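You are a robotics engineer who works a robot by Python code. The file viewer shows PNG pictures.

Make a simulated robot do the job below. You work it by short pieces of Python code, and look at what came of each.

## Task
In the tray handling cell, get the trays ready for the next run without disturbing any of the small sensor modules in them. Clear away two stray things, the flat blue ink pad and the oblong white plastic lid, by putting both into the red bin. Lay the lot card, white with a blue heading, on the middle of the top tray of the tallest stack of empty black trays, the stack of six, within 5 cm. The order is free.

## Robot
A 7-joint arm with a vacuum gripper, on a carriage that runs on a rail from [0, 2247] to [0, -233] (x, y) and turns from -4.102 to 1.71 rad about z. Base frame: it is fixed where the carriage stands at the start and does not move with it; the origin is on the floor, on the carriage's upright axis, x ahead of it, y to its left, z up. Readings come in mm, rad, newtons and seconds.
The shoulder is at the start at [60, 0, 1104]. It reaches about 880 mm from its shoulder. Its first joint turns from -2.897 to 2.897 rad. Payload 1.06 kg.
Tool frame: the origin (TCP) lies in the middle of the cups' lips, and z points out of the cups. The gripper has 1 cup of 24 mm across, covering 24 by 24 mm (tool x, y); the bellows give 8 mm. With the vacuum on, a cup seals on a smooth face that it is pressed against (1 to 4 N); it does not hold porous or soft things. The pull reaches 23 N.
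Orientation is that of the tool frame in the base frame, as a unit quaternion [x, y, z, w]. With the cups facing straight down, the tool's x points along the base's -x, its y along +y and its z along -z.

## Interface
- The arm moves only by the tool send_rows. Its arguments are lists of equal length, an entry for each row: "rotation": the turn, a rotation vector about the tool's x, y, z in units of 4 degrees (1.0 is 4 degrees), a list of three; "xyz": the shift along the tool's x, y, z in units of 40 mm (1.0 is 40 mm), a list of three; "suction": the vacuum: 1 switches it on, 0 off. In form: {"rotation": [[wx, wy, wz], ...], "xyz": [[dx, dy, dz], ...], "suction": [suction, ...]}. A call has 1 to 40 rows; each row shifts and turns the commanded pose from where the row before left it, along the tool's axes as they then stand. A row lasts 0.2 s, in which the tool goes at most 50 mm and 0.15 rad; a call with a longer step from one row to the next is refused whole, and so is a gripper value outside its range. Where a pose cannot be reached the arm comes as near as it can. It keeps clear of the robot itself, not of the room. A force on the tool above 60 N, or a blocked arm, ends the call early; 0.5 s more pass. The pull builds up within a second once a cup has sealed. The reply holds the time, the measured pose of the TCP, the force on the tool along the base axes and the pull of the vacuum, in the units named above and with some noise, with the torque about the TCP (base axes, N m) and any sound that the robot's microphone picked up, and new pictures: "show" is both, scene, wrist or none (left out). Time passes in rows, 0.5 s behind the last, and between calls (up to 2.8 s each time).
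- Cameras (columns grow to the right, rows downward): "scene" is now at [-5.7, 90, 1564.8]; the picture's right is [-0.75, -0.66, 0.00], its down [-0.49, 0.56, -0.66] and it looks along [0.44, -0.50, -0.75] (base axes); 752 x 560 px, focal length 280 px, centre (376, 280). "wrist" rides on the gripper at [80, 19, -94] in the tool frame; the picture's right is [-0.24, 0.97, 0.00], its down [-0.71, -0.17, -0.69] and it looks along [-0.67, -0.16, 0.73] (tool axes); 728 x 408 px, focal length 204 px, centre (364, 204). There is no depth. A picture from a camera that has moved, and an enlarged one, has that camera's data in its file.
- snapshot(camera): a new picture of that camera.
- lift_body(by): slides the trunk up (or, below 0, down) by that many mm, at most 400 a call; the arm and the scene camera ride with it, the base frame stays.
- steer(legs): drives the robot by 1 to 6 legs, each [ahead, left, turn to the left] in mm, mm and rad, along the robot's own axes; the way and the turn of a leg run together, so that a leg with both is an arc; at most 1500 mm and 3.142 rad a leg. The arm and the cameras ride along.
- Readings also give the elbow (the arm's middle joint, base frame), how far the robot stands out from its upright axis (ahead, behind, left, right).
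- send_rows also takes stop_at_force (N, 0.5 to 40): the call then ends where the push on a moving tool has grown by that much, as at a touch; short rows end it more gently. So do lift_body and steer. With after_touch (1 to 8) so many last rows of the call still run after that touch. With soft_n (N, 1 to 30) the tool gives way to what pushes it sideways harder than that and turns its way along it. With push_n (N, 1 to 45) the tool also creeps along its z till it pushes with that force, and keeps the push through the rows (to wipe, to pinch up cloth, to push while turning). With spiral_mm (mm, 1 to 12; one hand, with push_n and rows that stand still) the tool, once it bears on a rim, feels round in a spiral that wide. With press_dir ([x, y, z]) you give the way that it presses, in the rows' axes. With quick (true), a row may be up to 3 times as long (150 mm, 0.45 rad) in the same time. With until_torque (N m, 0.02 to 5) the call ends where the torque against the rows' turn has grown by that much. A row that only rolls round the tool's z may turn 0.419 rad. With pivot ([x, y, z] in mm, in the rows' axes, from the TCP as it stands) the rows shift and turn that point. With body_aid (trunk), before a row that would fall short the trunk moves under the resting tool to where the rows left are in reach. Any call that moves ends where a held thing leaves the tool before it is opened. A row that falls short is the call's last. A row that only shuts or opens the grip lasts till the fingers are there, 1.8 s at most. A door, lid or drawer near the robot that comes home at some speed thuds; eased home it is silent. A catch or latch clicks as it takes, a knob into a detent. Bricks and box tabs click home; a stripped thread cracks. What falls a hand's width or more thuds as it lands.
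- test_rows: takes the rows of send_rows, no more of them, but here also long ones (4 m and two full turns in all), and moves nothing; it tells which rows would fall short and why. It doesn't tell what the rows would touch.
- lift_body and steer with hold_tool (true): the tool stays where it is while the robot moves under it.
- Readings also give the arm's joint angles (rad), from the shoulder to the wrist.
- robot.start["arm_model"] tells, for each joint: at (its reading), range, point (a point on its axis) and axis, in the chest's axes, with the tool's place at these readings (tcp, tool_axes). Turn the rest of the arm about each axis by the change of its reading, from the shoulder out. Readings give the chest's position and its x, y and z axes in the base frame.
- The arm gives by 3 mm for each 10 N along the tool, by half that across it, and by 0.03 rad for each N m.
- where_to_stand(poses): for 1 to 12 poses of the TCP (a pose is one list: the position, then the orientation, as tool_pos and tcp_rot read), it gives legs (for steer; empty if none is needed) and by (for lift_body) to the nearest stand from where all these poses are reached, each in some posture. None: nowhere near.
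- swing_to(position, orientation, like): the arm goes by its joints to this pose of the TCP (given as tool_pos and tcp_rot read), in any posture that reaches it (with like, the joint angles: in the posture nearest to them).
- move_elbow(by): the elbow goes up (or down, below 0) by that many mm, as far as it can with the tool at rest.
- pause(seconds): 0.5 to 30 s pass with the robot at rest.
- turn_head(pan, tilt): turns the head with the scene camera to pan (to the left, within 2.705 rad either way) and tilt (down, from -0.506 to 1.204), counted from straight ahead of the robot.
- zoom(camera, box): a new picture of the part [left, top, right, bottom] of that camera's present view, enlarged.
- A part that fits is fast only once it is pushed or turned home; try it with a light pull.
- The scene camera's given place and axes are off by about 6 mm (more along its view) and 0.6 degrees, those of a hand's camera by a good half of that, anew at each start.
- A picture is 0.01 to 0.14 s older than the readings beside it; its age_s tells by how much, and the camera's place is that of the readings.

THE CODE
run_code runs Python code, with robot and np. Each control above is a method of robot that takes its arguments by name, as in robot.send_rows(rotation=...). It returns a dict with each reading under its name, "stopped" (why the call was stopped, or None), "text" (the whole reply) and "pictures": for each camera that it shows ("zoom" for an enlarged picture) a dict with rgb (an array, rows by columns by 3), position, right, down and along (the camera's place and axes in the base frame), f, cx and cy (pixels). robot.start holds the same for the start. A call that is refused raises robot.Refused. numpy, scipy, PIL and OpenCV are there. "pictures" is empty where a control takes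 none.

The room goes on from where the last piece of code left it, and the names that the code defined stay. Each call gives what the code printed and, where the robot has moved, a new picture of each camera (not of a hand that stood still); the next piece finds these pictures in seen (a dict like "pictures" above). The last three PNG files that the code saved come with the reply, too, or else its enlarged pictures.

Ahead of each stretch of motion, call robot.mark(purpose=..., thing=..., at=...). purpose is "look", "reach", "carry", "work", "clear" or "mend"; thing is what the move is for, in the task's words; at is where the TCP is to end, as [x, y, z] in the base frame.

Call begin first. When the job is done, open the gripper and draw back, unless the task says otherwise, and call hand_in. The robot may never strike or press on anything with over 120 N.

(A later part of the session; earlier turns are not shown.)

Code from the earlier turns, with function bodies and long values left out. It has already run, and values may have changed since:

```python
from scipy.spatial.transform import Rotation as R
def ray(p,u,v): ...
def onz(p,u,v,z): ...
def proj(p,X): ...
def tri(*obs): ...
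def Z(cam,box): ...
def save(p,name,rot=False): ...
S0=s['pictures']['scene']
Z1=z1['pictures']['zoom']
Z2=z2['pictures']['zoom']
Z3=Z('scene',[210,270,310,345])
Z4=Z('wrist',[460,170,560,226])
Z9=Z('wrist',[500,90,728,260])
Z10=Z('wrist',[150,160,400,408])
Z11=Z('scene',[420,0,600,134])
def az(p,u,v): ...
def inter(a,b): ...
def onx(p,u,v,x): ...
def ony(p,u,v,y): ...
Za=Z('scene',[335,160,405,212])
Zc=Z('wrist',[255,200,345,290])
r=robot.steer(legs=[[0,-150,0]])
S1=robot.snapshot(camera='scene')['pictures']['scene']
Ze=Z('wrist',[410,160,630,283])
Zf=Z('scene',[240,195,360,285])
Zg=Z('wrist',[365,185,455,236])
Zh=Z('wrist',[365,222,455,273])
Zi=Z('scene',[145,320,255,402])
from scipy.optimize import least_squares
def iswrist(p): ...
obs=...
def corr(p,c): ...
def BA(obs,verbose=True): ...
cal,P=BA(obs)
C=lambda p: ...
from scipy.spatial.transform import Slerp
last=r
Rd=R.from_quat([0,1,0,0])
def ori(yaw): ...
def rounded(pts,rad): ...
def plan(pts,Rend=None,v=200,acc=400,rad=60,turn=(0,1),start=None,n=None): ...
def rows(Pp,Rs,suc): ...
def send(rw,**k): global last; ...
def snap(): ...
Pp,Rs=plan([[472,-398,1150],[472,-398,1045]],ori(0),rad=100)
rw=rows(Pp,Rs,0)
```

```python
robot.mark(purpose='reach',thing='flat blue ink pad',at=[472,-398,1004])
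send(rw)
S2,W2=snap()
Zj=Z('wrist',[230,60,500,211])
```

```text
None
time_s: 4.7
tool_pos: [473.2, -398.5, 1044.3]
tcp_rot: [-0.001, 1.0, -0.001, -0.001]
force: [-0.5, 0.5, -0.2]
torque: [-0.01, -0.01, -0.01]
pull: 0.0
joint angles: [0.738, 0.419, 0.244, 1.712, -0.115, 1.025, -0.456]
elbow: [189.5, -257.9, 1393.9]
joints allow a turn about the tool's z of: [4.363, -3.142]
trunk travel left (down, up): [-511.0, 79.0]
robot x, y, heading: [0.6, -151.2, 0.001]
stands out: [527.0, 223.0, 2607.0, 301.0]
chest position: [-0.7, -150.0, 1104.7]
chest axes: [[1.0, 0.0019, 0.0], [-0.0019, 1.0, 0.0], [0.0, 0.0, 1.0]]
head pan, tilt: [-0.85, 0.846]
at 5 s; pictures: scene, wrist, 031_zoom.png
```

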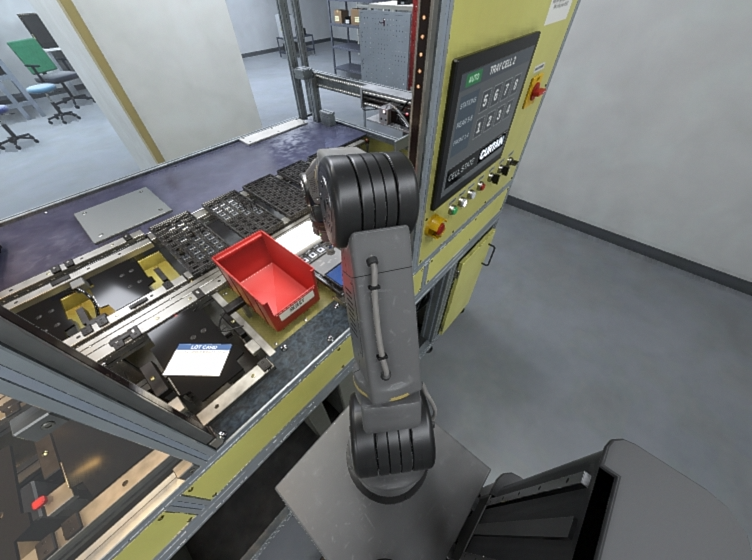

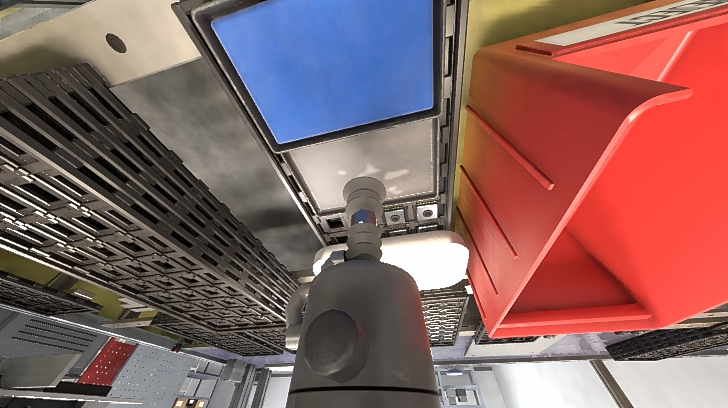

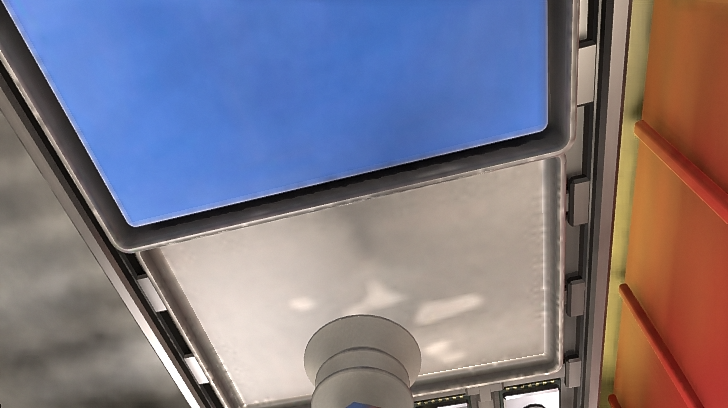

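```python
obs['padFR']+=[(Zj,131,227)]
obs['padNR']+=[(W2,211,22)]
obs['padFL']=[(Zg,500,196),(Zj,547,129)]
obs['spot1']=[(Zg,294,283),(Zj,302,304)]
obs['spot2']=[(Zg,418,286),(Zj,449,308)]
obs['coverFL']=[(Zg,517,338),(Zj,561,372)]
obs['m2']+=[(W2,394,218.5)]
obs['m3']+=[(W2,427,213.5)]
obs['binFR']+=[(W2,490,339)]
cal,P=BA(obs)
for z in (1000,1005,1010): print(proj(C(Zj),[473,-398.5,z]))
Zk=Z('scene',[200,220,360,339]);Zl=Z('wrist',[290,190,490,302])
```

```text
[ -1.863  -1.527 -13.4  ] [ 0.189 -0.456  0.981] [-0.549 -0.733  1.417] [ 0.066 -0.217  0.201]
cardTL [571.1  11.6 980.5] [0.5, 1.8, 0.5, 0.9]
cardTR [473.2 -69.4 980.1] [0.3, 0.9, 1.2]
cardBR [424.7 -11.1 980.7] [0.8, 0.3, 0.8]
cardBL [522.4  70.  981.1] [1.3, 0.2, 1.5]
s1 [562.1 -44.  980.9] [0.7, 1.7, 1.1, 2.2]
s2 [565.5 -18.1 978.7] [1.4, 0.9, 0.3, 2.6]
boxTR [473.6 -33.8 980.9] [1.6, 1.3, 0.2]
boxBR [444.7   0.  981.7] [1.7, 0.7, 0.3]
binFL [ 656.8 -165.5 1081.6] [0.5, 0.8, 0.7]
binFR [ 656.5 -313.1 1080.7] [2.7, 1.9, 2.0, 0.6]
binNR [ 430.6 -310.6 1077.2] [1.0, 1.7, 1.2]
binNL [ 431.2 -163.6 1079.7] [1.5, 1.3]
binlipR [ 427.  -300.3 1024.7] [1.2, 1.1]
binlipL [ 430.3 -173.7 1023.1] [0.1, 0.1]
binfloorFL [ 648.9 -172.1  966. ] [0.6, 0.6]
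binfloorFR [ 657.2 -306.7  956.2] [0.7, 1.2, 1.0]
m1 [ 541.5 -416.1 1002.8] [0.2, 0.9, 0.4]
m2 [ 542.2 -385.9 1002.4] [0.3, 0.9, 1.0, 0.4]
m3 [ 541.5 -354.6 1003.5] [1.3, 1.0, 0.2]
padFR [ 441.3 -449.7 1012. ] [0.7, 0.4, 0.1]
padNR [ 379.4 -448.7 1012.1] [1.4, 1.0, 0.1]
stackFL [ 689.1 -554.8 1045.1] [0.0, 0.0]
padFL [ 441.8 -350.2 1012.8] [0.0, 0.0]
spot1 [ 479.  -418.7 1002.3] [0.4, 0.1]
spot2 [ 490.6 -376.7 1002.5] [1.0, 0.3]
coverFL [ 516.  -346.6 1011.4] [0.5, 0.1]
[363.449 268.198]
[363.5   277.583]
[363.552 287.427]
at 5 s; pictures: 033_zoom.png, 034_zoom.png
```

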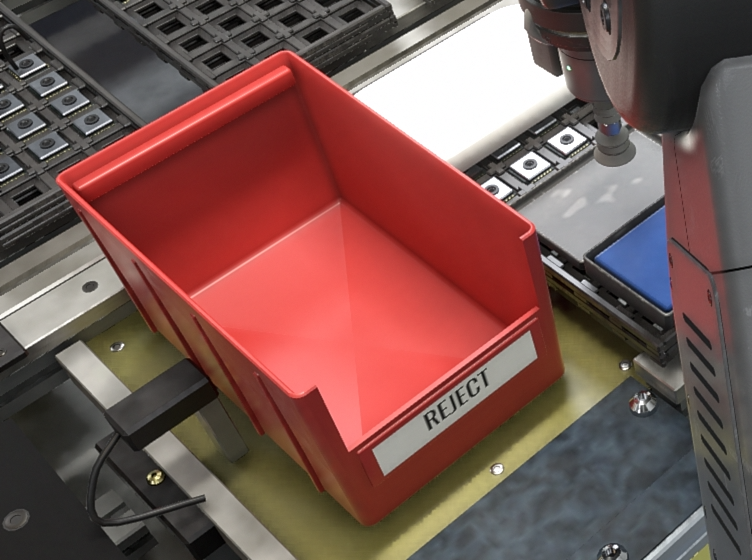

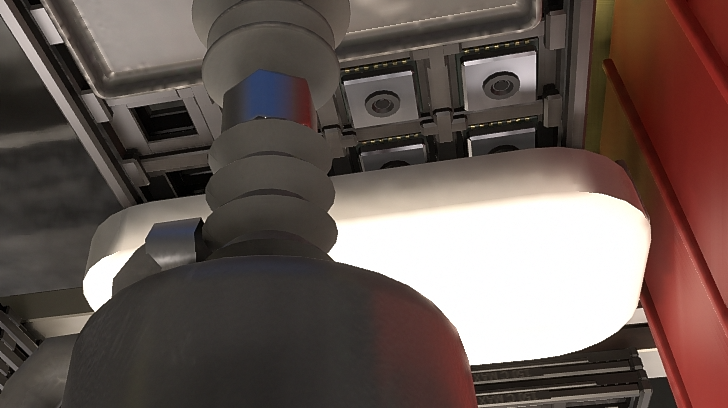

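```python
def touch(target,suc,slow_from,past=6,F=3,Rend=None,suc_from=None,step=2.0,**k):
    p0=np.array(last['tool_pos']);R0=R.from_quat(last['tcp_rot']);t=np.array(target,float)
    a=t.copy();a[2]=min(p0[2],t[2]+slow_from)
    n1=int(np.ceil(np.linalg.norm(a-p0)/5));n2=int(np.ceil((a[2]-t[2]+past)/step))
    b=t-[0,0,past]
    Pp=np.vstack([np.linspace(p0,a,n1+1),np.linspace(a,b,n2+1)[1:]])
    f=np.clip(np.arange(len(Pp))/max(n1,1),0,1)
    Rs=Slerp([0,1],R.concatenate([R0,Rend if Rend is not None else R0]))(f)
    rw=rows(Pp,Rs,suc)
    if suc_from is not None: rw['suction']=[suc_from]*n1+[suc]*n2
    return send(rw,stop_at_force=F,**k)
touch([471,-399.5,1003],1,8,past=6,F=3,Rend=ori(0),suc_from=0)
```

```text
stopped in row 14: the force on the tool changed by as much as was asked; the commanded pose now lies on the row's line, as far along as the tool got
time_s: 8.3
tool_pos: [470.9, -399.3, 1000.2]
tcp_rot: [-0.001, 1.0, 0.001, 0.002]
force: [-0.4, -0.2, -0.1]
torque: [-0.03, 0.02, 0.03]
pull: 22.4
joint angles: [0.735, 0.48, 0.229, 1.763, -0.127, 0.913, -0.452]
elbow: [203.6, -265.9, 1379.9]
joints allow a turn about the tool's z of: [4.363, -3.142]
trunk travel left (down, up): [-511.0, 79.0]
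robot x, y, heading: [0.6, -151.3, 0.001]
stands out: [525.0, 223.0, 2607.0, 304.0]
chest position: [-0.8, -149.9, 1104.7]
chest axes: [[1.0, 0.0019, 0.0], [-0.0019, 1.0, 0.0], [0.0, 0.0, 1.0]]
head pan, tilt: [-0.85, 0.846]
stopped in row 14: the force on the tool changed by as much as was asked; the commanded pose now lies on the row's line, as far along as the tool got
at 8 s; pictures: scene, wrist
```

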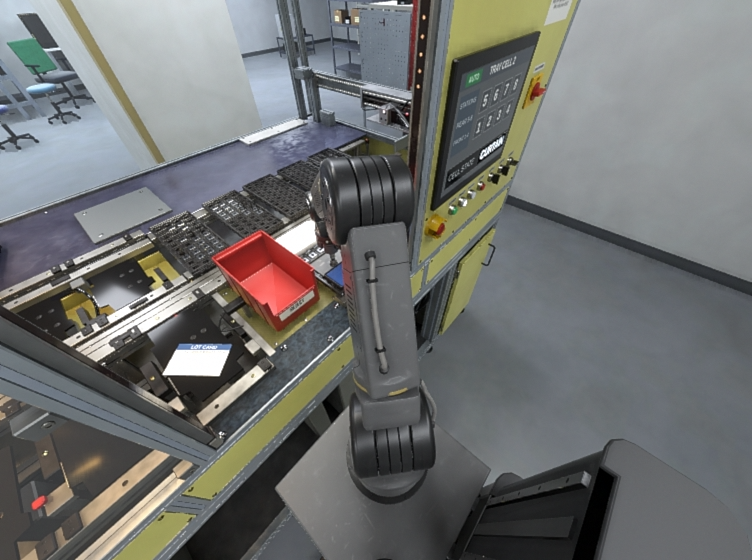

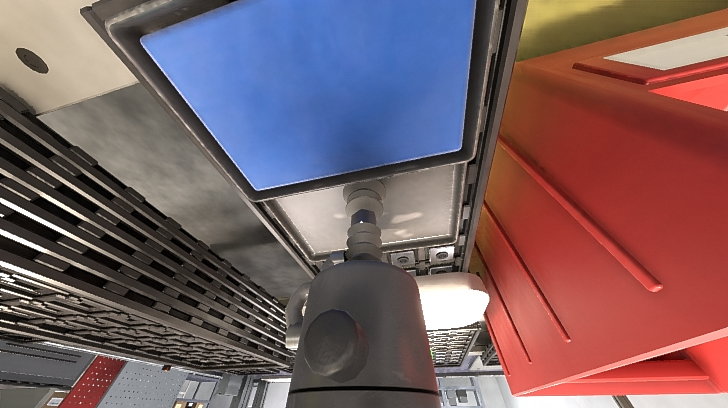

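```python
W3=seen['wrist']
obs['binFL']+=[(Zk,58,178)];obs['binFR']+=[(Zk,287,51)]
obs['binNR']+=[(Zk,534,226)];obs['binNL']+=[(Zk,295,396)]
obs['binfloorFR']=[(Z1,402,373),(Zf,204,421),(Zk,340,202),(Z2,353,192)]
obs['lab1']=[(Zk,373,449),(Z2,436,87),(Ze,293,114)]
obs['lab1']=[(Zk,373,449),(Z2,441,101),(Ze,293,114)]
obs['lab2']=[(Zk,530,331),(Z2,345,117),(Ze,139,139)]
obs['lab3']=[(Zk,537,357),(Z2,344,102),(Ze,131,117),(W2,534,40),(W3,603,58)]
obs['lab4']=[(Zk,384,476),(Z2,436,87),(Ze,278,93)]
cal,P=BA(obs)
print('top inner',np.array([onz(C(Zk),*q,1080) for q in [(64,179),(287,56),(529,227),(296,391),(521,237),(316,385)]]))
print('ledge',np.array([onz(C(Zk),*q,1068) for q in [(82,192),(291,72)]]))
print('lip',np.array([onz(C(Zk),*q,1024) for q in [(350,449),(537,307)]]))
print('base',np.array([onx(C(Zk),*q,429) for q in [(367,525),(564,378)]]))
print('pad now',np.array([onz(C(W3),*q,1012) for q in [(140,39),(256,191),(462,150)]]))
print('pad now',np.array([onz(C(W3),*q,1017) for q in [(140,39),(256,191),(462,150)]]))
```

```text
[ -2.374  -0.082 -14.512] [ 0.327 -0.383  1.078] [-1.006 -0.279  0.56 ] [ 0.02  -0.217  0.208]
cardTL [570.9  11.1 981.8] [0.7, 2.0, 0.5, 0.9]
cardTR [473.2 -69.8 981.2] [0.5, 0.6, 1.1]
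cardBR [424.8 -11.4 981.7] [0.9, 0.2, 0.7]
cardBL [522.2  69.4 982.4] [1.4, 0.2, 1.4]
s1 [561.9 -44.5 982.2] [0.9, 1.8, 1.0, 2.0]
s2 [565.3 -18.6 980.1] [1.5, 1.0, 0.4, 2.8]
boxTR [473.6 -34.1 981.9] [1.7, 1.6, 0.2]
boxBR [444.8  -0.3 982.7] [2.0, 1.0, 0.2]
binFL [ 656.5 -166.1 1083.2] [0.8, 1.0, 0.6, 0.8]
binFR [ 657.  -313.3 1081.7] [2.7, 1.9, 1.1, 0.6, 1.5]
binNR [ 430.3 -311.2 1078.8] [0.5, 1.9, 1.4, 2.0]
binNL [ 430.5 -164.4 1081.4] [1.4, 1.5, 0.3]
binlipR [ 427.  -300.7 1025.9] [1.2, 1.1]
binlipL [ 430.3 -174.2 1024.3] [0.1, 0.1]
binfloorFL [ 648.9 -172.6  967.4] [0.6, 0.6]
binfloorFR [ 656.5 -307.1  958.2] [1.0, 1.0, 0.5, 1.1]
m1 [ 540.8 -416.6 1004.5] [0.3, 0.7, 0.2]
m2 [ 541.4 -386.3 1004. ] [0.3, 0.9, 1.1, 0.5]
m3 [ 540.9 -355.1 1004.9] [1.3, 0.9, 0.3]
padFR [ 440.9 -449.9 1013.3] [0.4, 0.7, 0.1]
padNR [ 379.1 -449.  1013.3] [1.8, 0.6, 0.2]
stackFL [ 686.7 -554.4 1048.1] [0.0, 0.0]
padFL [ 441.3 -350.7 1014.4] [0.1, 0.0]
spot1 [ 478.5 -418.9 1003.8] [0.8, 0.2]
spot2 [ 489.6 -377.1 1004.6] [1.2, 0.3]
coverFL [ 514.1 -347.4 1014. ] [0.6, 0.2]
lab1 [ 427.1 -185.3 1017.2] [0.8, 0.6, 0.2]
lab2 [ 427.3 -290.6 1016. ] [0.4, 0.4, 0.1]
lab3 [ 426.4 -290.   993.5] [0.5, 1.5, 1.8, 5.4, 2.1]
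lab4 [ 427.7 -184.7  993.1] [0.2, 0.4, 0.5]
top inner [[ 658.239 -168.881 1080.   ]
 [ 655.478 -310.346 1080.   ]
 [ 432.119 -309.585 1080.   ]
 [ 433.975 -166.921 1080.   ]
 [ 429.735 -302.073 1080.   ]
 [ 429.697 -175.177 1080.   ]]
ledge [[ 656.584 -172.961 1068.   ]
 [ 656.298 -309.218 1068.   ]]
lip [[ 431.248 -176.389 1024.   ]
 [ 431.011 -300.827 1024.   ]]
base [[ 429.    -165.901  966.52 ]
 [ 429.    -304.338  957.832]]
pad now [[ 379.691 -449.637 1012.   ]
 [ 442.553 -450.991 1012.   ]
 [ 443.727 -349.103 1012.   ]]
pad now [[ 380.338 -445.415 1017.   ]
 [ 439.344 -446.686 1017.   ]
 [ 440.445 -351.049 1017.   ]]
at 8 s; pictures: none, as the robot has not moved
```

```python
robot.mark(purpose='carry',thing='flat blue ink pad',at=[566,-238,962])
Pp,Rs=plan([[471,-399.3,1140],[566,-238,1140],[566,-238,1100]],ori(0),v=140,acc=200,rad=[50,40])
print(Pp.round())
send(rows(Pp,Rs,1))
S4,W4=snap()
Zm=Z('scene',[200,190,380,324])
```

```text
[[ 471. -399. 1000.]
 [ 471. -399. 1004.]
 [ 471. -399. 1015.]
 [ 471. -399. 1034.]
 [ 471. -399. 1059.]
 [ 471. -399. 1086.]
 [ 473. -396. 1112.]
 [ 481. -382. 1133.]
 [ 494. -360. 1140.]
 [ 508. -337. 1140.]
 [ 521. -314. 1140.]
 [ 535. -290. 1140.]
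 [ 549. -267. 1140.]
 [ 561. -247. 1131.]
 [ 565. -239. 1115.]
 [ 566. -238. 1104.]
 [ 566. -238. 1100.]]
None
time_s: 11.8
tool_pos: [565.4, -236.7, 1100.1]
tcp_rot: [0.003, 1.0, 0.002, 0.002]
force: [0.4, 0.1, -0.7]
torque: [0.0, -0.04, 0.0]
pull: 23.0
joint angles: [0.403, 0.457, 0.309, 1.492, -0.14, 1.211, -0.065]
elbow: [228.1, -209.1, 1384.8]
joints allow a turn about the tool's z of: [3.316, -3.491]
trunk travel left (down, up): [-511.0, 79.0]
robot x, y, heading: [0.6, -151.2, 0.001]
stands out: [607.0, 223.0, 2607.0, 293.0]
chest position: [-0.8, -150.0, 1104.7]
chest axes: [[1.0, 0.0019, 0.0], [-0.0019, 1.0, 0.0], [0.0, 0.0, 1.0]]
head pan, tilt: [-0.85, 0.846]
at 12 s; pictures: scene, wrist, 040_zoom.png
```

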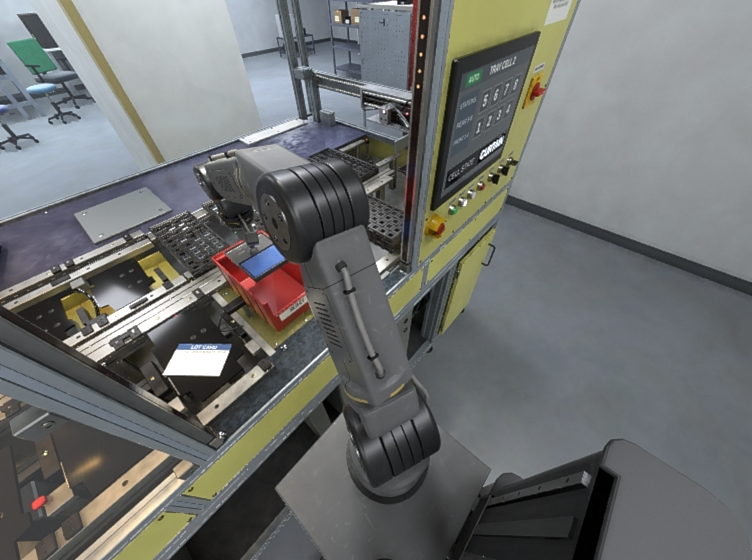

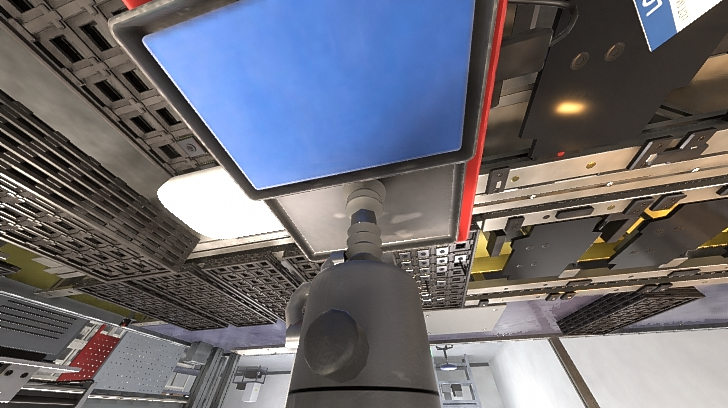

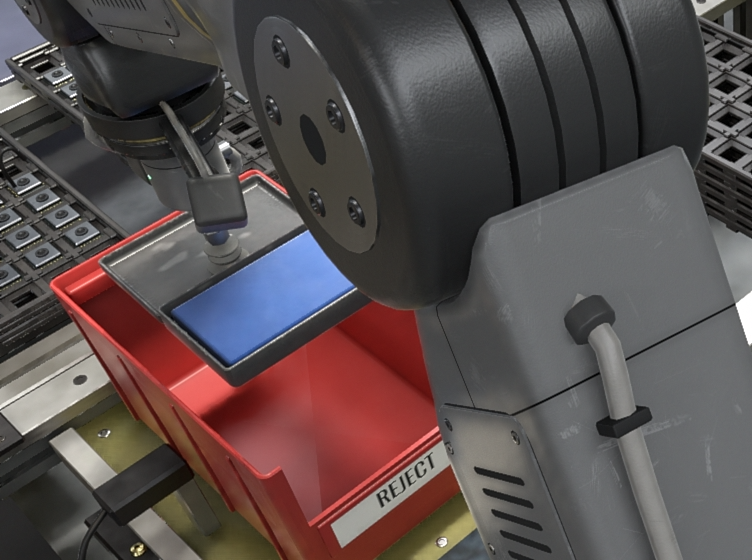

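```python
print('bin left rim',np.array([onz(C(W4),*q,1082) for q in [(503,5),(497,50),(477,150),(463,235)]]))
print('bin right rim',onz(C(W4),130,4,1082))
print('pad edge',np.array([onz(C(W4),*q,1112) for q in [(498,3),(474,158),(455,243),(111,26),(250,200),(312,261)]]))
print('pad scene',np.array([onz(C(Zm),*q,1112) for q in [(99,262),(160,310),(230,372)]]))
print('cup in scene',proj(C(Zm),last['tool_pos']))
```

```text
bin left rim [[ 497.398 -164.298 1082.   ]
 [ 512.254 -163.932 1082.   ]
 [ 562.021 -166.622 1082.   ]
 [ 647.404 -168.612 1082.   ]]
bin right rim [ 460.574 -306.863 1082.   ]
pad edge [[ 493.455 -180.205 1112.   ]
 [ 545.634 -181.271 1112.   ]
 [ 612.153 -186.514 1112.   ]
 [ 469.516 -293.739 1112.   ]
 [ 542.621 -297.15  1112.   ]
 [ 608.773 -290.407 1112.   ]]
pad scene [[ 613.801 -186.967 1112.   ]
 [ 549.47  -188.514 1112.   ]
 [ 477.348 -187.27  1112.   ]]
cup in scene [225.266 268.329]
at 12 s; pictures: none, as the robot has not moved
```

```python
Pp,Rs=plan([[566,-238,976]],ori(0),v=130,acc=250)
send(rows(Pp,Rs,1))
if not last['stopped'] and abs(last['force'][2])<2.5:
    touch([566,-238,961],1,6,past=10,F=2.5)
```

```text
None
time_s: 13.8
tool_pos: [567.9, -239.1, 977.1]
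tcp_rot: [0.0, 1.0, -0.002, -0.002]
force: [-0.7, 0.0, -1.5]
torque: [0.0, -0.01, 0.0]
pull: 22.8
joint angles: [0.398, 0.62, 0.298, 1.628, -0.216, 0.93, -0.019]
elbow: [268.0, -227.2, 1355.4]
joints allow a turn about the tool's z of: [3.84, -3.491]
trunk travel left (down, up): [-511.0, 79.0]
robot x, y, heading: [0.6, -151.2, 0.001]
stands out: [612.0, 223.0, 2607.0, 293.0]
chest position: [0.3, -148.6, 1104.2]
chest axes: [[1.0, 0.0019, 0.0], [-0.0019, 1.0, 0.0], [0.0, 0.0, 1.0]]
head pan, tilt: [-0.85, 0.846]
stopped in row 9: the force on the tool changed by as much as was asked; the commanded pose now lies on the row's line, as far along as the tool got
time_s: 16.0
tool_pos: [564.8, -237.6, 958.6]
tcp_rot: [0.0, 1.0, -0.002, -0.002]
force: [-0.6, -0.3, -0.9]
torque: [0.03, 0.01, -0.01]
pull: 22.7
joint angles: [0.391, 0.642, 0.288, 1.648, -0.223, 0.887, -0.012]
elbow: [276.0, -226.7, 1350.3]
joints allow a turn about the tool's z of: [3.84, -3.491]
trunk travel left (down, up): [-512.0, 78.0]
robot x, y, heading: [0.6, -151.3, 0.001]
stands out: [610.0, 223.0, 2607.0, 293.0]
chest position: [0.2, -148.5, 1104.1]
chest axes: [[1.0, 0.0019, 0.0], [-0.0019, 1.0, 0.0], [0.0, 0.0, 1.0]]
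head pan, tilt: [-0.85, 0.846]
stopped in row 9: the force on the tool changed by as much as was asked; the commanded pose now lies on the row's line, as far along as the tool got
at 16 s; pictures: scene, wrist
```

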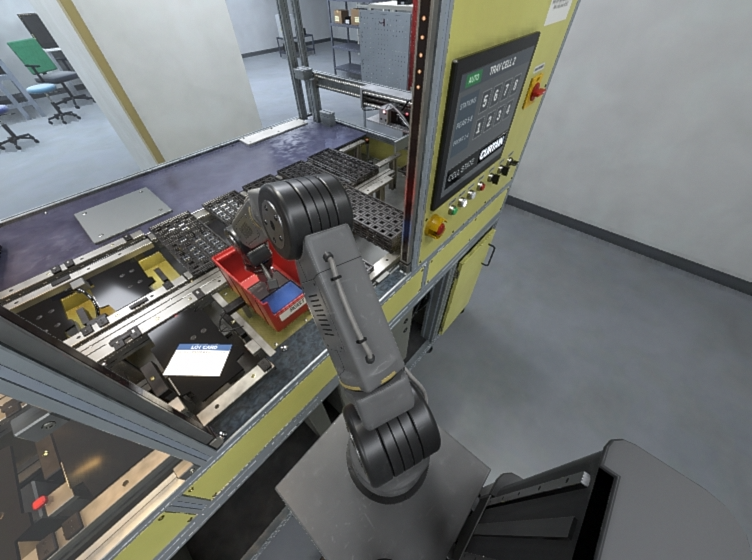

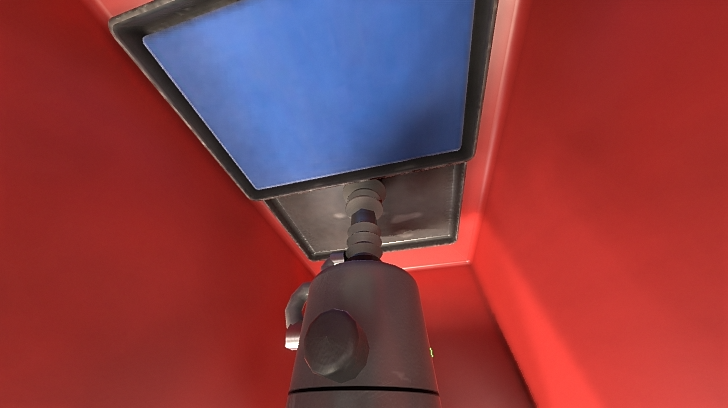

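```python
lidpts=[(Zh,[(200,195),(545,148),(603,185),(603,240),(520,292),(240,326),(170,280),(158,235)]),
(Zf,[(230,277),(410,166),(480,166),(540,203),(535,243),(350,367)]),
(Zl,[(340,222),(580,192),(649,235),(640,300),(540,357),(480,364),(85,280)]),
(W4,[(157,193),(170,211),(195,232),(230,238),(280,230)])]
def lres(x):
    cx,cy,z,a,b,rr,th=x;out=[]
    for p,qs in lidpts:
        for q in qs:
            d=onz(C(p),*q,z)[:2]-[cx,cy];d=np.abs([d[0]*np.cos(th)+d[1]*np.sin(th),-d[0]*np.sin(th)+d[1]*np.cos(th)])-[a-rr,b-rr]
            out.append(np.linalg.norm(np.maximum(d,0))+min(max(d),0)-rr)
    return np.array(out)
sol=least_squares(lres,[617,-402,1018,49,85,25,0]);print(sol.x,sol.fun.round(1))
lid=sol.x[:3]
p0=np.array(last['tool_pos'])
Pp,Rs=plan([[p0[0],p0[1],1130],[lid[0],lid[1],1130],[lid[0],lid[1],lid[2]+22]],ori(90),v=125,acc=300,rad=[70,70],turn=(0.25,1))
rw=rows(Pp,Rs,0)
print(np.c_[Pp.round(),(Rs*Rd.inv()).as_euler('xyz',degrees=True)[:,2].round()]);print(np.abs(rw['rotation']).max()*4)
print(robot.test_rows(**rw)['text'])
```

```text
[ 613.55  -403.185 1023.162   48.379   83.831   26.264   -0.005] [ 0.7 -0.2 -0.3  0.2  0.4  0.1  0.9  0.5  0.4  2.8  0.4 -0.3 -0.9  0.6
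  0.4  0.1 -0.5  0.6  0.3  1.  -0.4 -0.6 -1.9  0.7 -3.3 -1.8]
[[ 565. -238.  959.   -0.]
 [ 565. -238.  964.   -0.]
 [ 565. -238.  980.   -0.]
 [ 565. -238. 1004.   -0.]
 [ 565. -238. 1028.   -0.]
 [ 565. -238. 1051.    2.]
 [ 565. -239. 1075.    7.]
 [ 567. -245. 1098.   12.]
 [ 571. -259. 1116.   19.]
 [ 577. -279. 1127.   27.]
 [ 584. -302. 1130.   35.]
 [ 590. -325. 1130.   43.]
 [ 597. -347. 1129.   51.]
 [ 604. -369. 1124.   59.]
 [ 609. -388. 1111.   67.]
 [ 612. -399. 1090.   74.]
 [ 613. -403. 1067.   81.]
 [ 614. -403. 1051.   86.]
 [ 614. -403. 1045.   90.]]
8.317305496649876
every row is in reach
at 16 s; pictures: scene, wrist
```

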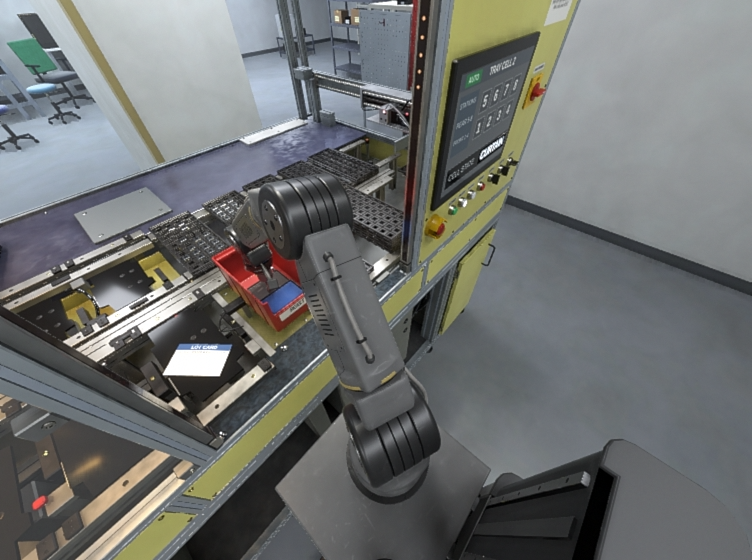

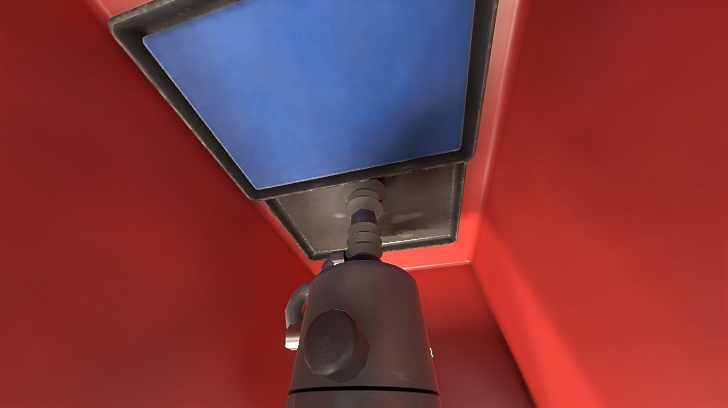

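```python
def still(n,suc): return dict(rotation=[[0,0,0]]*n,xyz=[[0,0,0]]*n,suction=[suc]*n)
robot.mark(purpose='clear',thing='flat blue ink pad',at=[float(v) for v in p0])
send(still(1,0))
if last['pull']<2:
    robot.mark(purpose='reach',thing='oblong white plastic lid',at=[614,-403,1021])
    p0=np.array(last['tool_pos'])
    Pp,Rs=plan([[p0[0],p0[1],1130],[lid[0],lid[1],1130],[lid[0],lid[1],lid[2]+22]],ori(90),v=125,acc=300,rad=[70,70],turn=(0.24,1))
    send(rows(Pp,Rs,0))
    S5,W5=snap()
```

```text
None
time_s: 16.8
tool_pos: [564.8, -237.6, 958.6]
tcp_rot: [0.0, 1.0, -0.002, -0.002]
force: [-0.3, -0.2, -0.3]
mean force: [-0.28, -0.1, 0.05]
torque: [-0.01, -0.02, 0.0]
pull: 0.2
joint angles: [0.391, 0.642, 0.288, 1.648, -0.223, 0.887, -0.012]
elbow: [276.0, -226.7, 1350.3]
joints allow a turn about the tool's z of: [3.84, -3.491]
trunk travel left (down, up): [-512.0, 78.0]
robot x, y, heading: [0.6, -151.3, 0.001]
stands out: [610.0, 223.0, 2607.0, 293.0]
chest position: [0.2, -148.5, 1104.2]
chest axes: [[1.0, 0.0019, 0.0], [-0.0019, 1.0, 0.0], [0.0, 0.0, 1.0]]
head pan, tilt: [-0.85, 0.846]
None
time_s: 20.8
tool_pos: [614.2, -403.9, 1045.2]
tcp_rot: [0.708, -0.706, 0.001, 0.0]
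force: [-0.5, -0.5, 0.5]
torque: [-0.01, 0.01, 0.03]
pull: 0.0
joint angles: [0.689, 0.857, 0.503, 1.052, -0.386, 1.314, -1.813]
elbow: [280.7, -308.4, 1293.7]
joints allow a turn about the tool's z of: [5.236, -1.396]
trunk travel left (down, up): [-512.0, 78.0]
robot x, y, heading: [0.6, -151.2, 0.001]
stands out: [659.0, 223.0, 2607.0, 363.0]
chest position: [0.4, -148.5, 1104.2]
chest axes: [[1.0, 0.0019, -0.0002], [-0.0019, 1.0, -0.0001], [0.0002, 0.0001, 1.0]]
head pan, tilt: [-0.85, 0.846]
at 21 s; pictures: scene, wrist
```

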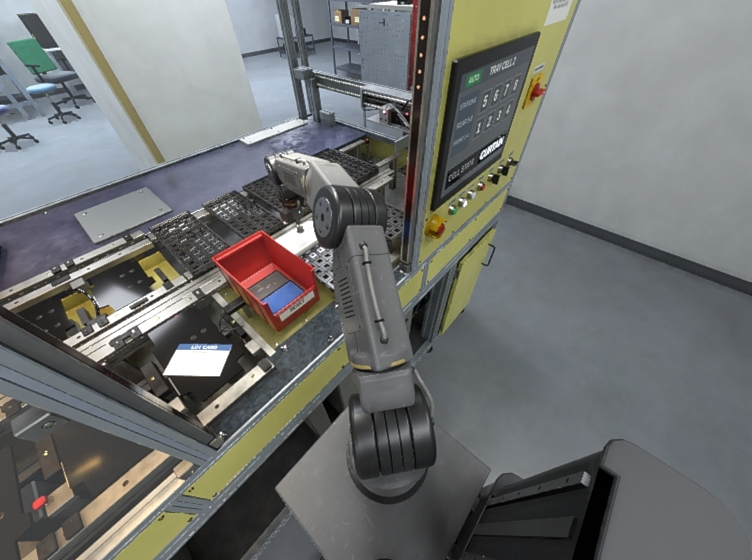

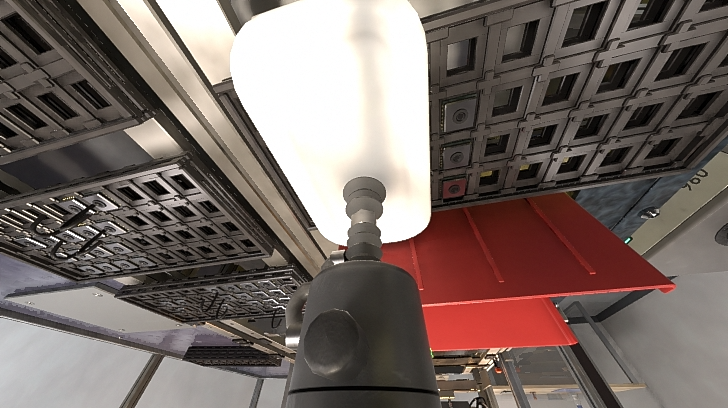

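```python
lidpts.append((W5,[(230,62),(236,35),(255,16),(241,102),(280,166),(318,228),(390,242),(420,232),(431,208),(429,120),(427,45),(415,9)]))
sol=least_squares(lres,sol.x);print(sol.x,sol.fun.round(1))
lid=sol.x[:3]
if np.linalg.norm(lid-[614,-403,1022])<7:
    touch(lid,1,6,past=10,F=2.5,Rend=ori(90),suc_from=0)
```

```text
[ 619.964 -404.931 1019.164   49.153   86.403   26.225   -0.013] [-0.6  0.2 -0.2  0.7 -0.3 -0.2 -2.7 -2.9 -2.3  0.9 -0.9 -1.2  0.1  2.5
  0.1  0.3  0.5  2.1  2.   2.9 -1.5  3.   0.2  2.5 -6.  -5.1  1.8  1.9
  2.4  2.4  2.1  1.3 -1.  -3.2  0.3 -0.5 -0.9 -0.6]
stopped in row 11: the force on the tool changed by as much as was asked; the commanded pose now lies on the row's line, as far along as the tool got
time_s: 23.6
tool_pos: [618.8, -406.1, 1015.1]
tcp_rot: [-0.707, 0.707, 0.003, 0.001]
force: [-0.3, 0.5, 0.3]
torque: [0.02, -0.02, 0.01]
pull: 22.9
joint angles: [0.695, 0.916, 0.527, 1.045, -0.424, 1.283, -1.794]
elbow: [288.9, -316.4, 1281.5]
joints allow a turn about the tool's z of: [5.236, -1.396]
trunk travel left (down, up): [-512.0, 78.0]
robot x, y, heading: [0.6, -151.3, 0.001]
stands out: [665.0, 223.0, 2607.0, 364.0]
chest position: [0.2, -148.5, 1104.3]
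chest axes: [[1.0, 0.0019, 0.0], [-0.0019, 1.0, 0.0], [0.0, 0.0, 1.0]]
head pan, tilt: [-0.85, 0.846]
stopped in row 11: the force on the tool changed by as much as was asked; the commanded pose now lies on the row's line, as far along as the tool got
at 24 s; pictures: scene, wrist
```

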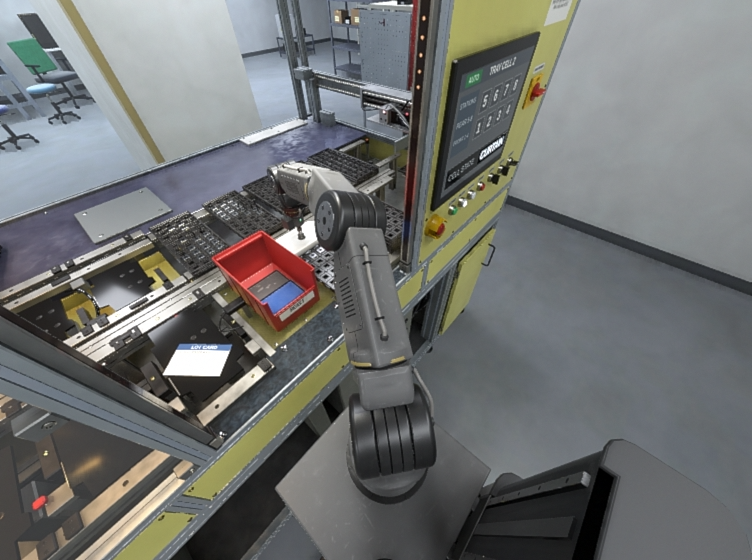

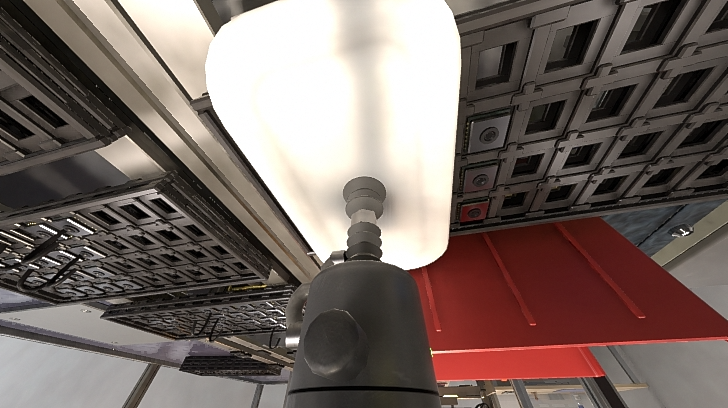

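```python
W6=seen['wrist'];p0=np.array(last['tool_pos'])
print(np.array([onz(C(W6),*q,1016)-p0 for q in [(206,70),(220,30),(250,11),(214,108),(265,183),(315,252),(415,268),(447,245),(452,170),(458,100),(460,40)]]).round(1))
Pp,Rs=plan([[p0[0],p0[1],1032],[p0[0],p0[1]-8,1070],[p0[0]-2,p0[1]-8,1145],[541,-238,1145],[541,-238,1112]],ori(0),v=100,acc=200,rad=[8,15,35,33],turn=(0.29,1))
rw=rows(Pp,Rs,1)
print(np.c_[Pp.round(),(Rs*Rd.inv()).as_euler('xyz',degrees=True)[:,2].round()]);print(np.abs(rw['rotation']).max()*4)
```

```text
[[ 45.9 -77.1   0.9]
 [ 32.3 -85.8   0.9]
 [ 19.3 -87.5   0.9]
 [ 53.1 -64.5   0.9]
 [ 54.8 -22.9   0.9]
 [ 55.2  49.1   0.9]
 [-21.4  94.8   0.9]
 [-48.1  65.3   0.9]
 [-48.5  -6.2   0.9]
 [-49.3 -42.3   0.9]
 [-48.6 -63.    0.9]]
[[ 619. -406. 1015.   90.]
 [ 619. -406. 1019.   90.]
 [ 619. -406. 1031.   90.]
 [ 619. -410. 1050.   90.]
 [ 619. -413. 1069.   90.]
 [ 618. -414. 1089.   90.]
 [ 618. -414. 1109.   88.]
 [ 616. -411. 1129.   84.]
 [ 610. -398. 1142.   78.]
 [ 602. -380. 1145.   71.]
 [ 594. -361. 1145.   63.]
 [ 586. -343. 1145.   55.]
 [ 578. -325. 1145.   47.]
 [ 570. -306. 1145.   39.]
 [ 563. -288. 1145.   31.]
 [ 555. -270. 1145.   23.]
 [ 547. -252. 1141.   16.]
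 [ 542. -240. 1128.    9.]
 [ 541. -238. 1116.    4.]
 [ 541. -238. 1112.   -0.]]
8.32371342790022
at 24 s; pictures: none, as the robot has not moved
```

```python
robot.mark(purpose='carry',thing='oblong white plastic lid',at=[539,-236,985])
send(rw)
S7,W7=snap()
p0=np.array(last['tool_pos'])
Zn=Z('scene',[200,190,380,324])
```

```text
None
time_s: 27.9
tool_pos: [542.2, -237.1, 1111.9]
tcp_rot: [0.0, 1.0, 0.0, 0.0]
force: [0.4, -0.6, -0.2]
torque: [0.01, -0.03, 0.0]
pull: 22.6
joint angles: [0.44, 0.379, 0.332, 1.578, -0.129, 1.206, -0.082]
elbow: [204.3, -203.1, 1399.3]
joints allow a turn about the tool's z of: [3.316, -3.491]
trunk travel left (down, up): [-512.0, 78.0]
robot x, y, heading: [0.6, -151.2, 0.001]
stands out: [583.0, 223.0, 2607.0, 293.0]
chest position: [0.3, -148.6, 1104.3]
chest axes: [[1.0, 0.0019, 0.0], [-0.0019, 1.0, 0.0], [0.0, 0.0, 1.0]]
head pan, tilt: [-0.85, 0.846]
at 28 s; pictures: scene, wrist, 057_zoom.png
```

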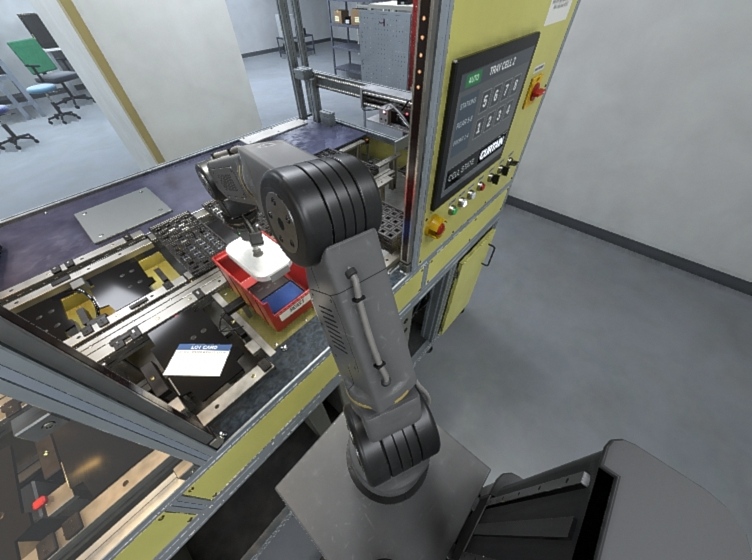

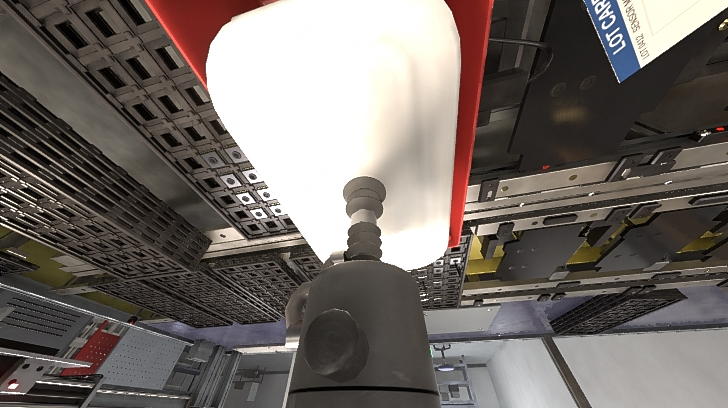

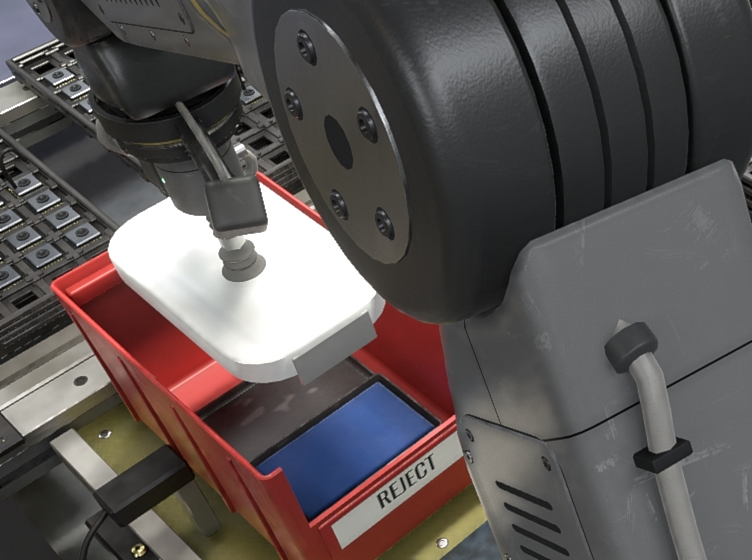

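```python
Zo=Z('wrist',[140,110,340,260])
Pp,Rs=plan([[540,-236,1000]],ori(0),v=130,acc=250)
send(rows(Pp,Rs,1))
if not last['stopped'] and abs(last['force'][2])<2.5:
    touch([540,-236,984],1,6,past=14,F=2.5)
```

```text
None
time_s: 29.8
tool_pos: [538.7, -236.2, 1001.3]
tcp_rot: [0.0, 1.0, 0.0, 0.0]
force: [0.4, 0.9, -0.6]
torque: [0.01, 0.01, -0.03]
pull: 23.1
joint angles: [0.443, 0.51, 0.335, 1.735, -0.201, 0.93, -0.026]
elbow: [237.5, -218.8, 1377.4]
joints allow a turn about the tool's z of: [3.84, -3.491]
trunk travel left (down, up): [-512.0, 78.0]
robot x, y, heading: [0.6, -151.2, 0.001]
stands out: [584.0, 223.0, 2607.0, 293.0]
chest position: [0.9, -149.9, 1105.5]
chest axes: [[1.0, 0.0019, 0.0], [-0.0019, 1.0, 0.0], [0.0, 0.0, 1.0]]
head pan, tilt: [-0.85, 0.846]
stopped in row 8: the force on the tool changed by as much as was asked; the commanded pose now lies on the row's line, as far along as the tool got
time_s: 31.8
tool_pos: [541.0, -234.9, 982.8]
tcp_rot: [0.0, 1.0, 0.0, 0.0]
force: [-0.3, -0.3, 1.2]
torque: [-0.01, -0.02, -0.01]
pull: 23.0
joint angles: [0.433, 0.543, 0.325, 1.742, -0.213, 0.892, -0.016]
elbow: [248.4, -226.1, 1370.4]
joints allow a turn about the tool's z of: [3.84, -3.491]
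trunk travel left (down, up): [-512.0, 78.0]
robot x, y, heading: [0.6, -151.3, 0.001]
stands out: [585.0, 223.0, 2607.0, 293.0]
chest position: [0.8, -150.0, 1105.5]
chest axes: [[1.0, 0.0019, 0.0], [-0.0019, 1.0, 0.0], [0.0, 0.0, 1.0]]
head pan, tilt: [-0.85, 0.846]
stopped in row 8: the force on the tool changed by as much as was asked; the commanded pose now lies on the row's line, as far along as the tool got
at 32 s; pictures: scene, wrist, 059_zoom.png
```

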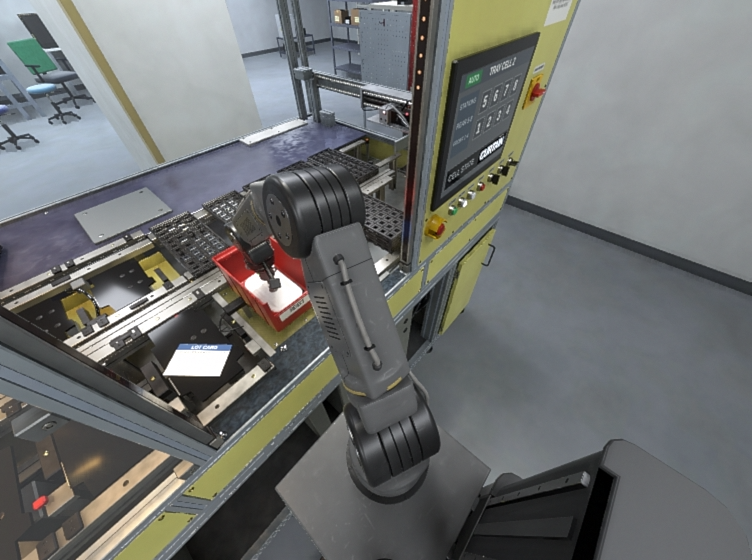

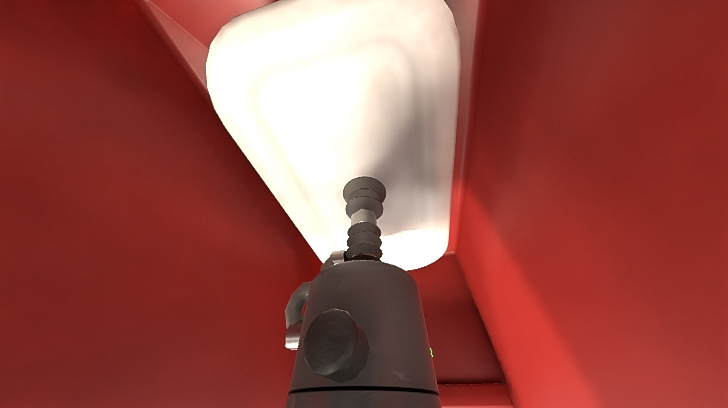

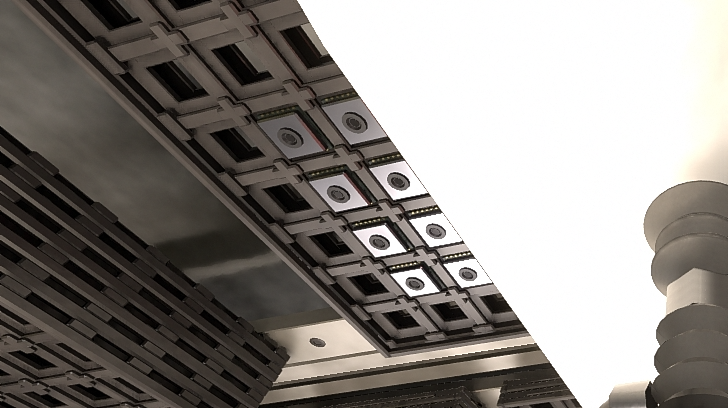

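```python
card=np.mean([P[k] for k in('cardTL','cardTR','cardBR','cardBL')],0);print(card)
p0=np.array(last['tool_pos'])
robot.mark(purpose='clear',thing='oblong white plastic lid',at=[float(v) for v in p0])
send(still(1,0))
if last['pull']<2:
    robot.mark(purpose='reach',thing='lot card',at=[498,0,981])
    Pp,Rs=plan([[p0[0],p0[1],1125],[498,0,1125],[498,0,1003]],ori(0),v=170,acc=300,rad=[60,90])
    print(Pp.round())
    send(rows(Pp,Rs,0))
    S8,W8=snap()
    Zp=Z('scene',[290,165,430,269]);Zq=Z('scene',[200,200,380,334])
```

```text
[497.805  -0.184 981.791]
None
time_s: 32.6
tool_pos: [541.0, -234.9, 982.8]
tcp_rot: [0.0, 1.0, 0.0, 0.0]
force: [0.2, -1.0, -0.2]
mean force: [0.06, -0.02, 0.3]
torque: [0.0, -0.01, 0.0]
pull: 0.1
joint angles: [0.433, 0.543, 0.325, 1.742, -0.213, 0.892, -0.016]
elbow: [248.4, -226.1, 1370.4]
joints allow a turn about the tool's z of: [3.84, -3.491]
trunk travel left (down, up): [-512.0, 78.0]
robot x, y, heading: [0.6, -151.2, 0.001]
stands out: [585.0, 223.0, 2607.0, 293.0]
chest position: [0.8, -149.9, 1105.5]
chest axes: [[1.0, 0.0019, 0.0], [-0.0019, 1.0, 0.0], [0.0, 0.0, 1.0]]
head pan, tilt: [-0.85, 0.846]
[[ 541. -235.  983.]
 [ 541. -235.  989.]
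 [ 541. -235. 1007.]
 [ 541. -235. 1036.]
 [ 541. -235. 1070.]
 [ 539. -226. 1103.]
 [ 535. -199. 1122.]
 [ 528. -166. 1125.]
 [ 522. -133. 1125.]
 [ 516. -100. 1125.]
 [ 510.  -66. 1123.]
 [ 504.  -35. 1113.]
 [ 500.  -12. 1089.]
 [ 498.   -1. 1057.]
 [ 498.    0. 1027.]
 [ 498.    0. 1009.]
 [ 498.    0. 1003.]]
None
time_s: 36.2
tool_pos: [498.8, -0.5, 1002.6]
tcp_rot: [0.0, 1.0, 0.0, 0.0]
force: [0.4, -1.0, 0.6]
torque: [-0.01, -0.01, -0.02]
pull: 0.0
joint angles: [0.049, 0.464, 0.459, 1.831, -0.255, 0.904, 0.529]
elbow: [237.9, -142.6, 1387.9]
joints allow a turn about the tool's z of: [3.491, -4.189]
trunk travel left (down, up): [-512.0, 78.0]
robot x, y, heading: [0.6, -151.2, 0.001]
stands out: [555.0, 223.0, 2607.0, 293.0]
chest position: [0.9, -150.0, 1105.5]
chest axes: [[1.0, 0.0019, -0.0001], [-0.0019, 1.0, 0.0], [0.0001, 0.0, 1.0]]
head pan, tilt: [-0.85, 0.846]
at 36 s; pictures: scene, wrist, 067_zoom.png, 068_zoom.png
```

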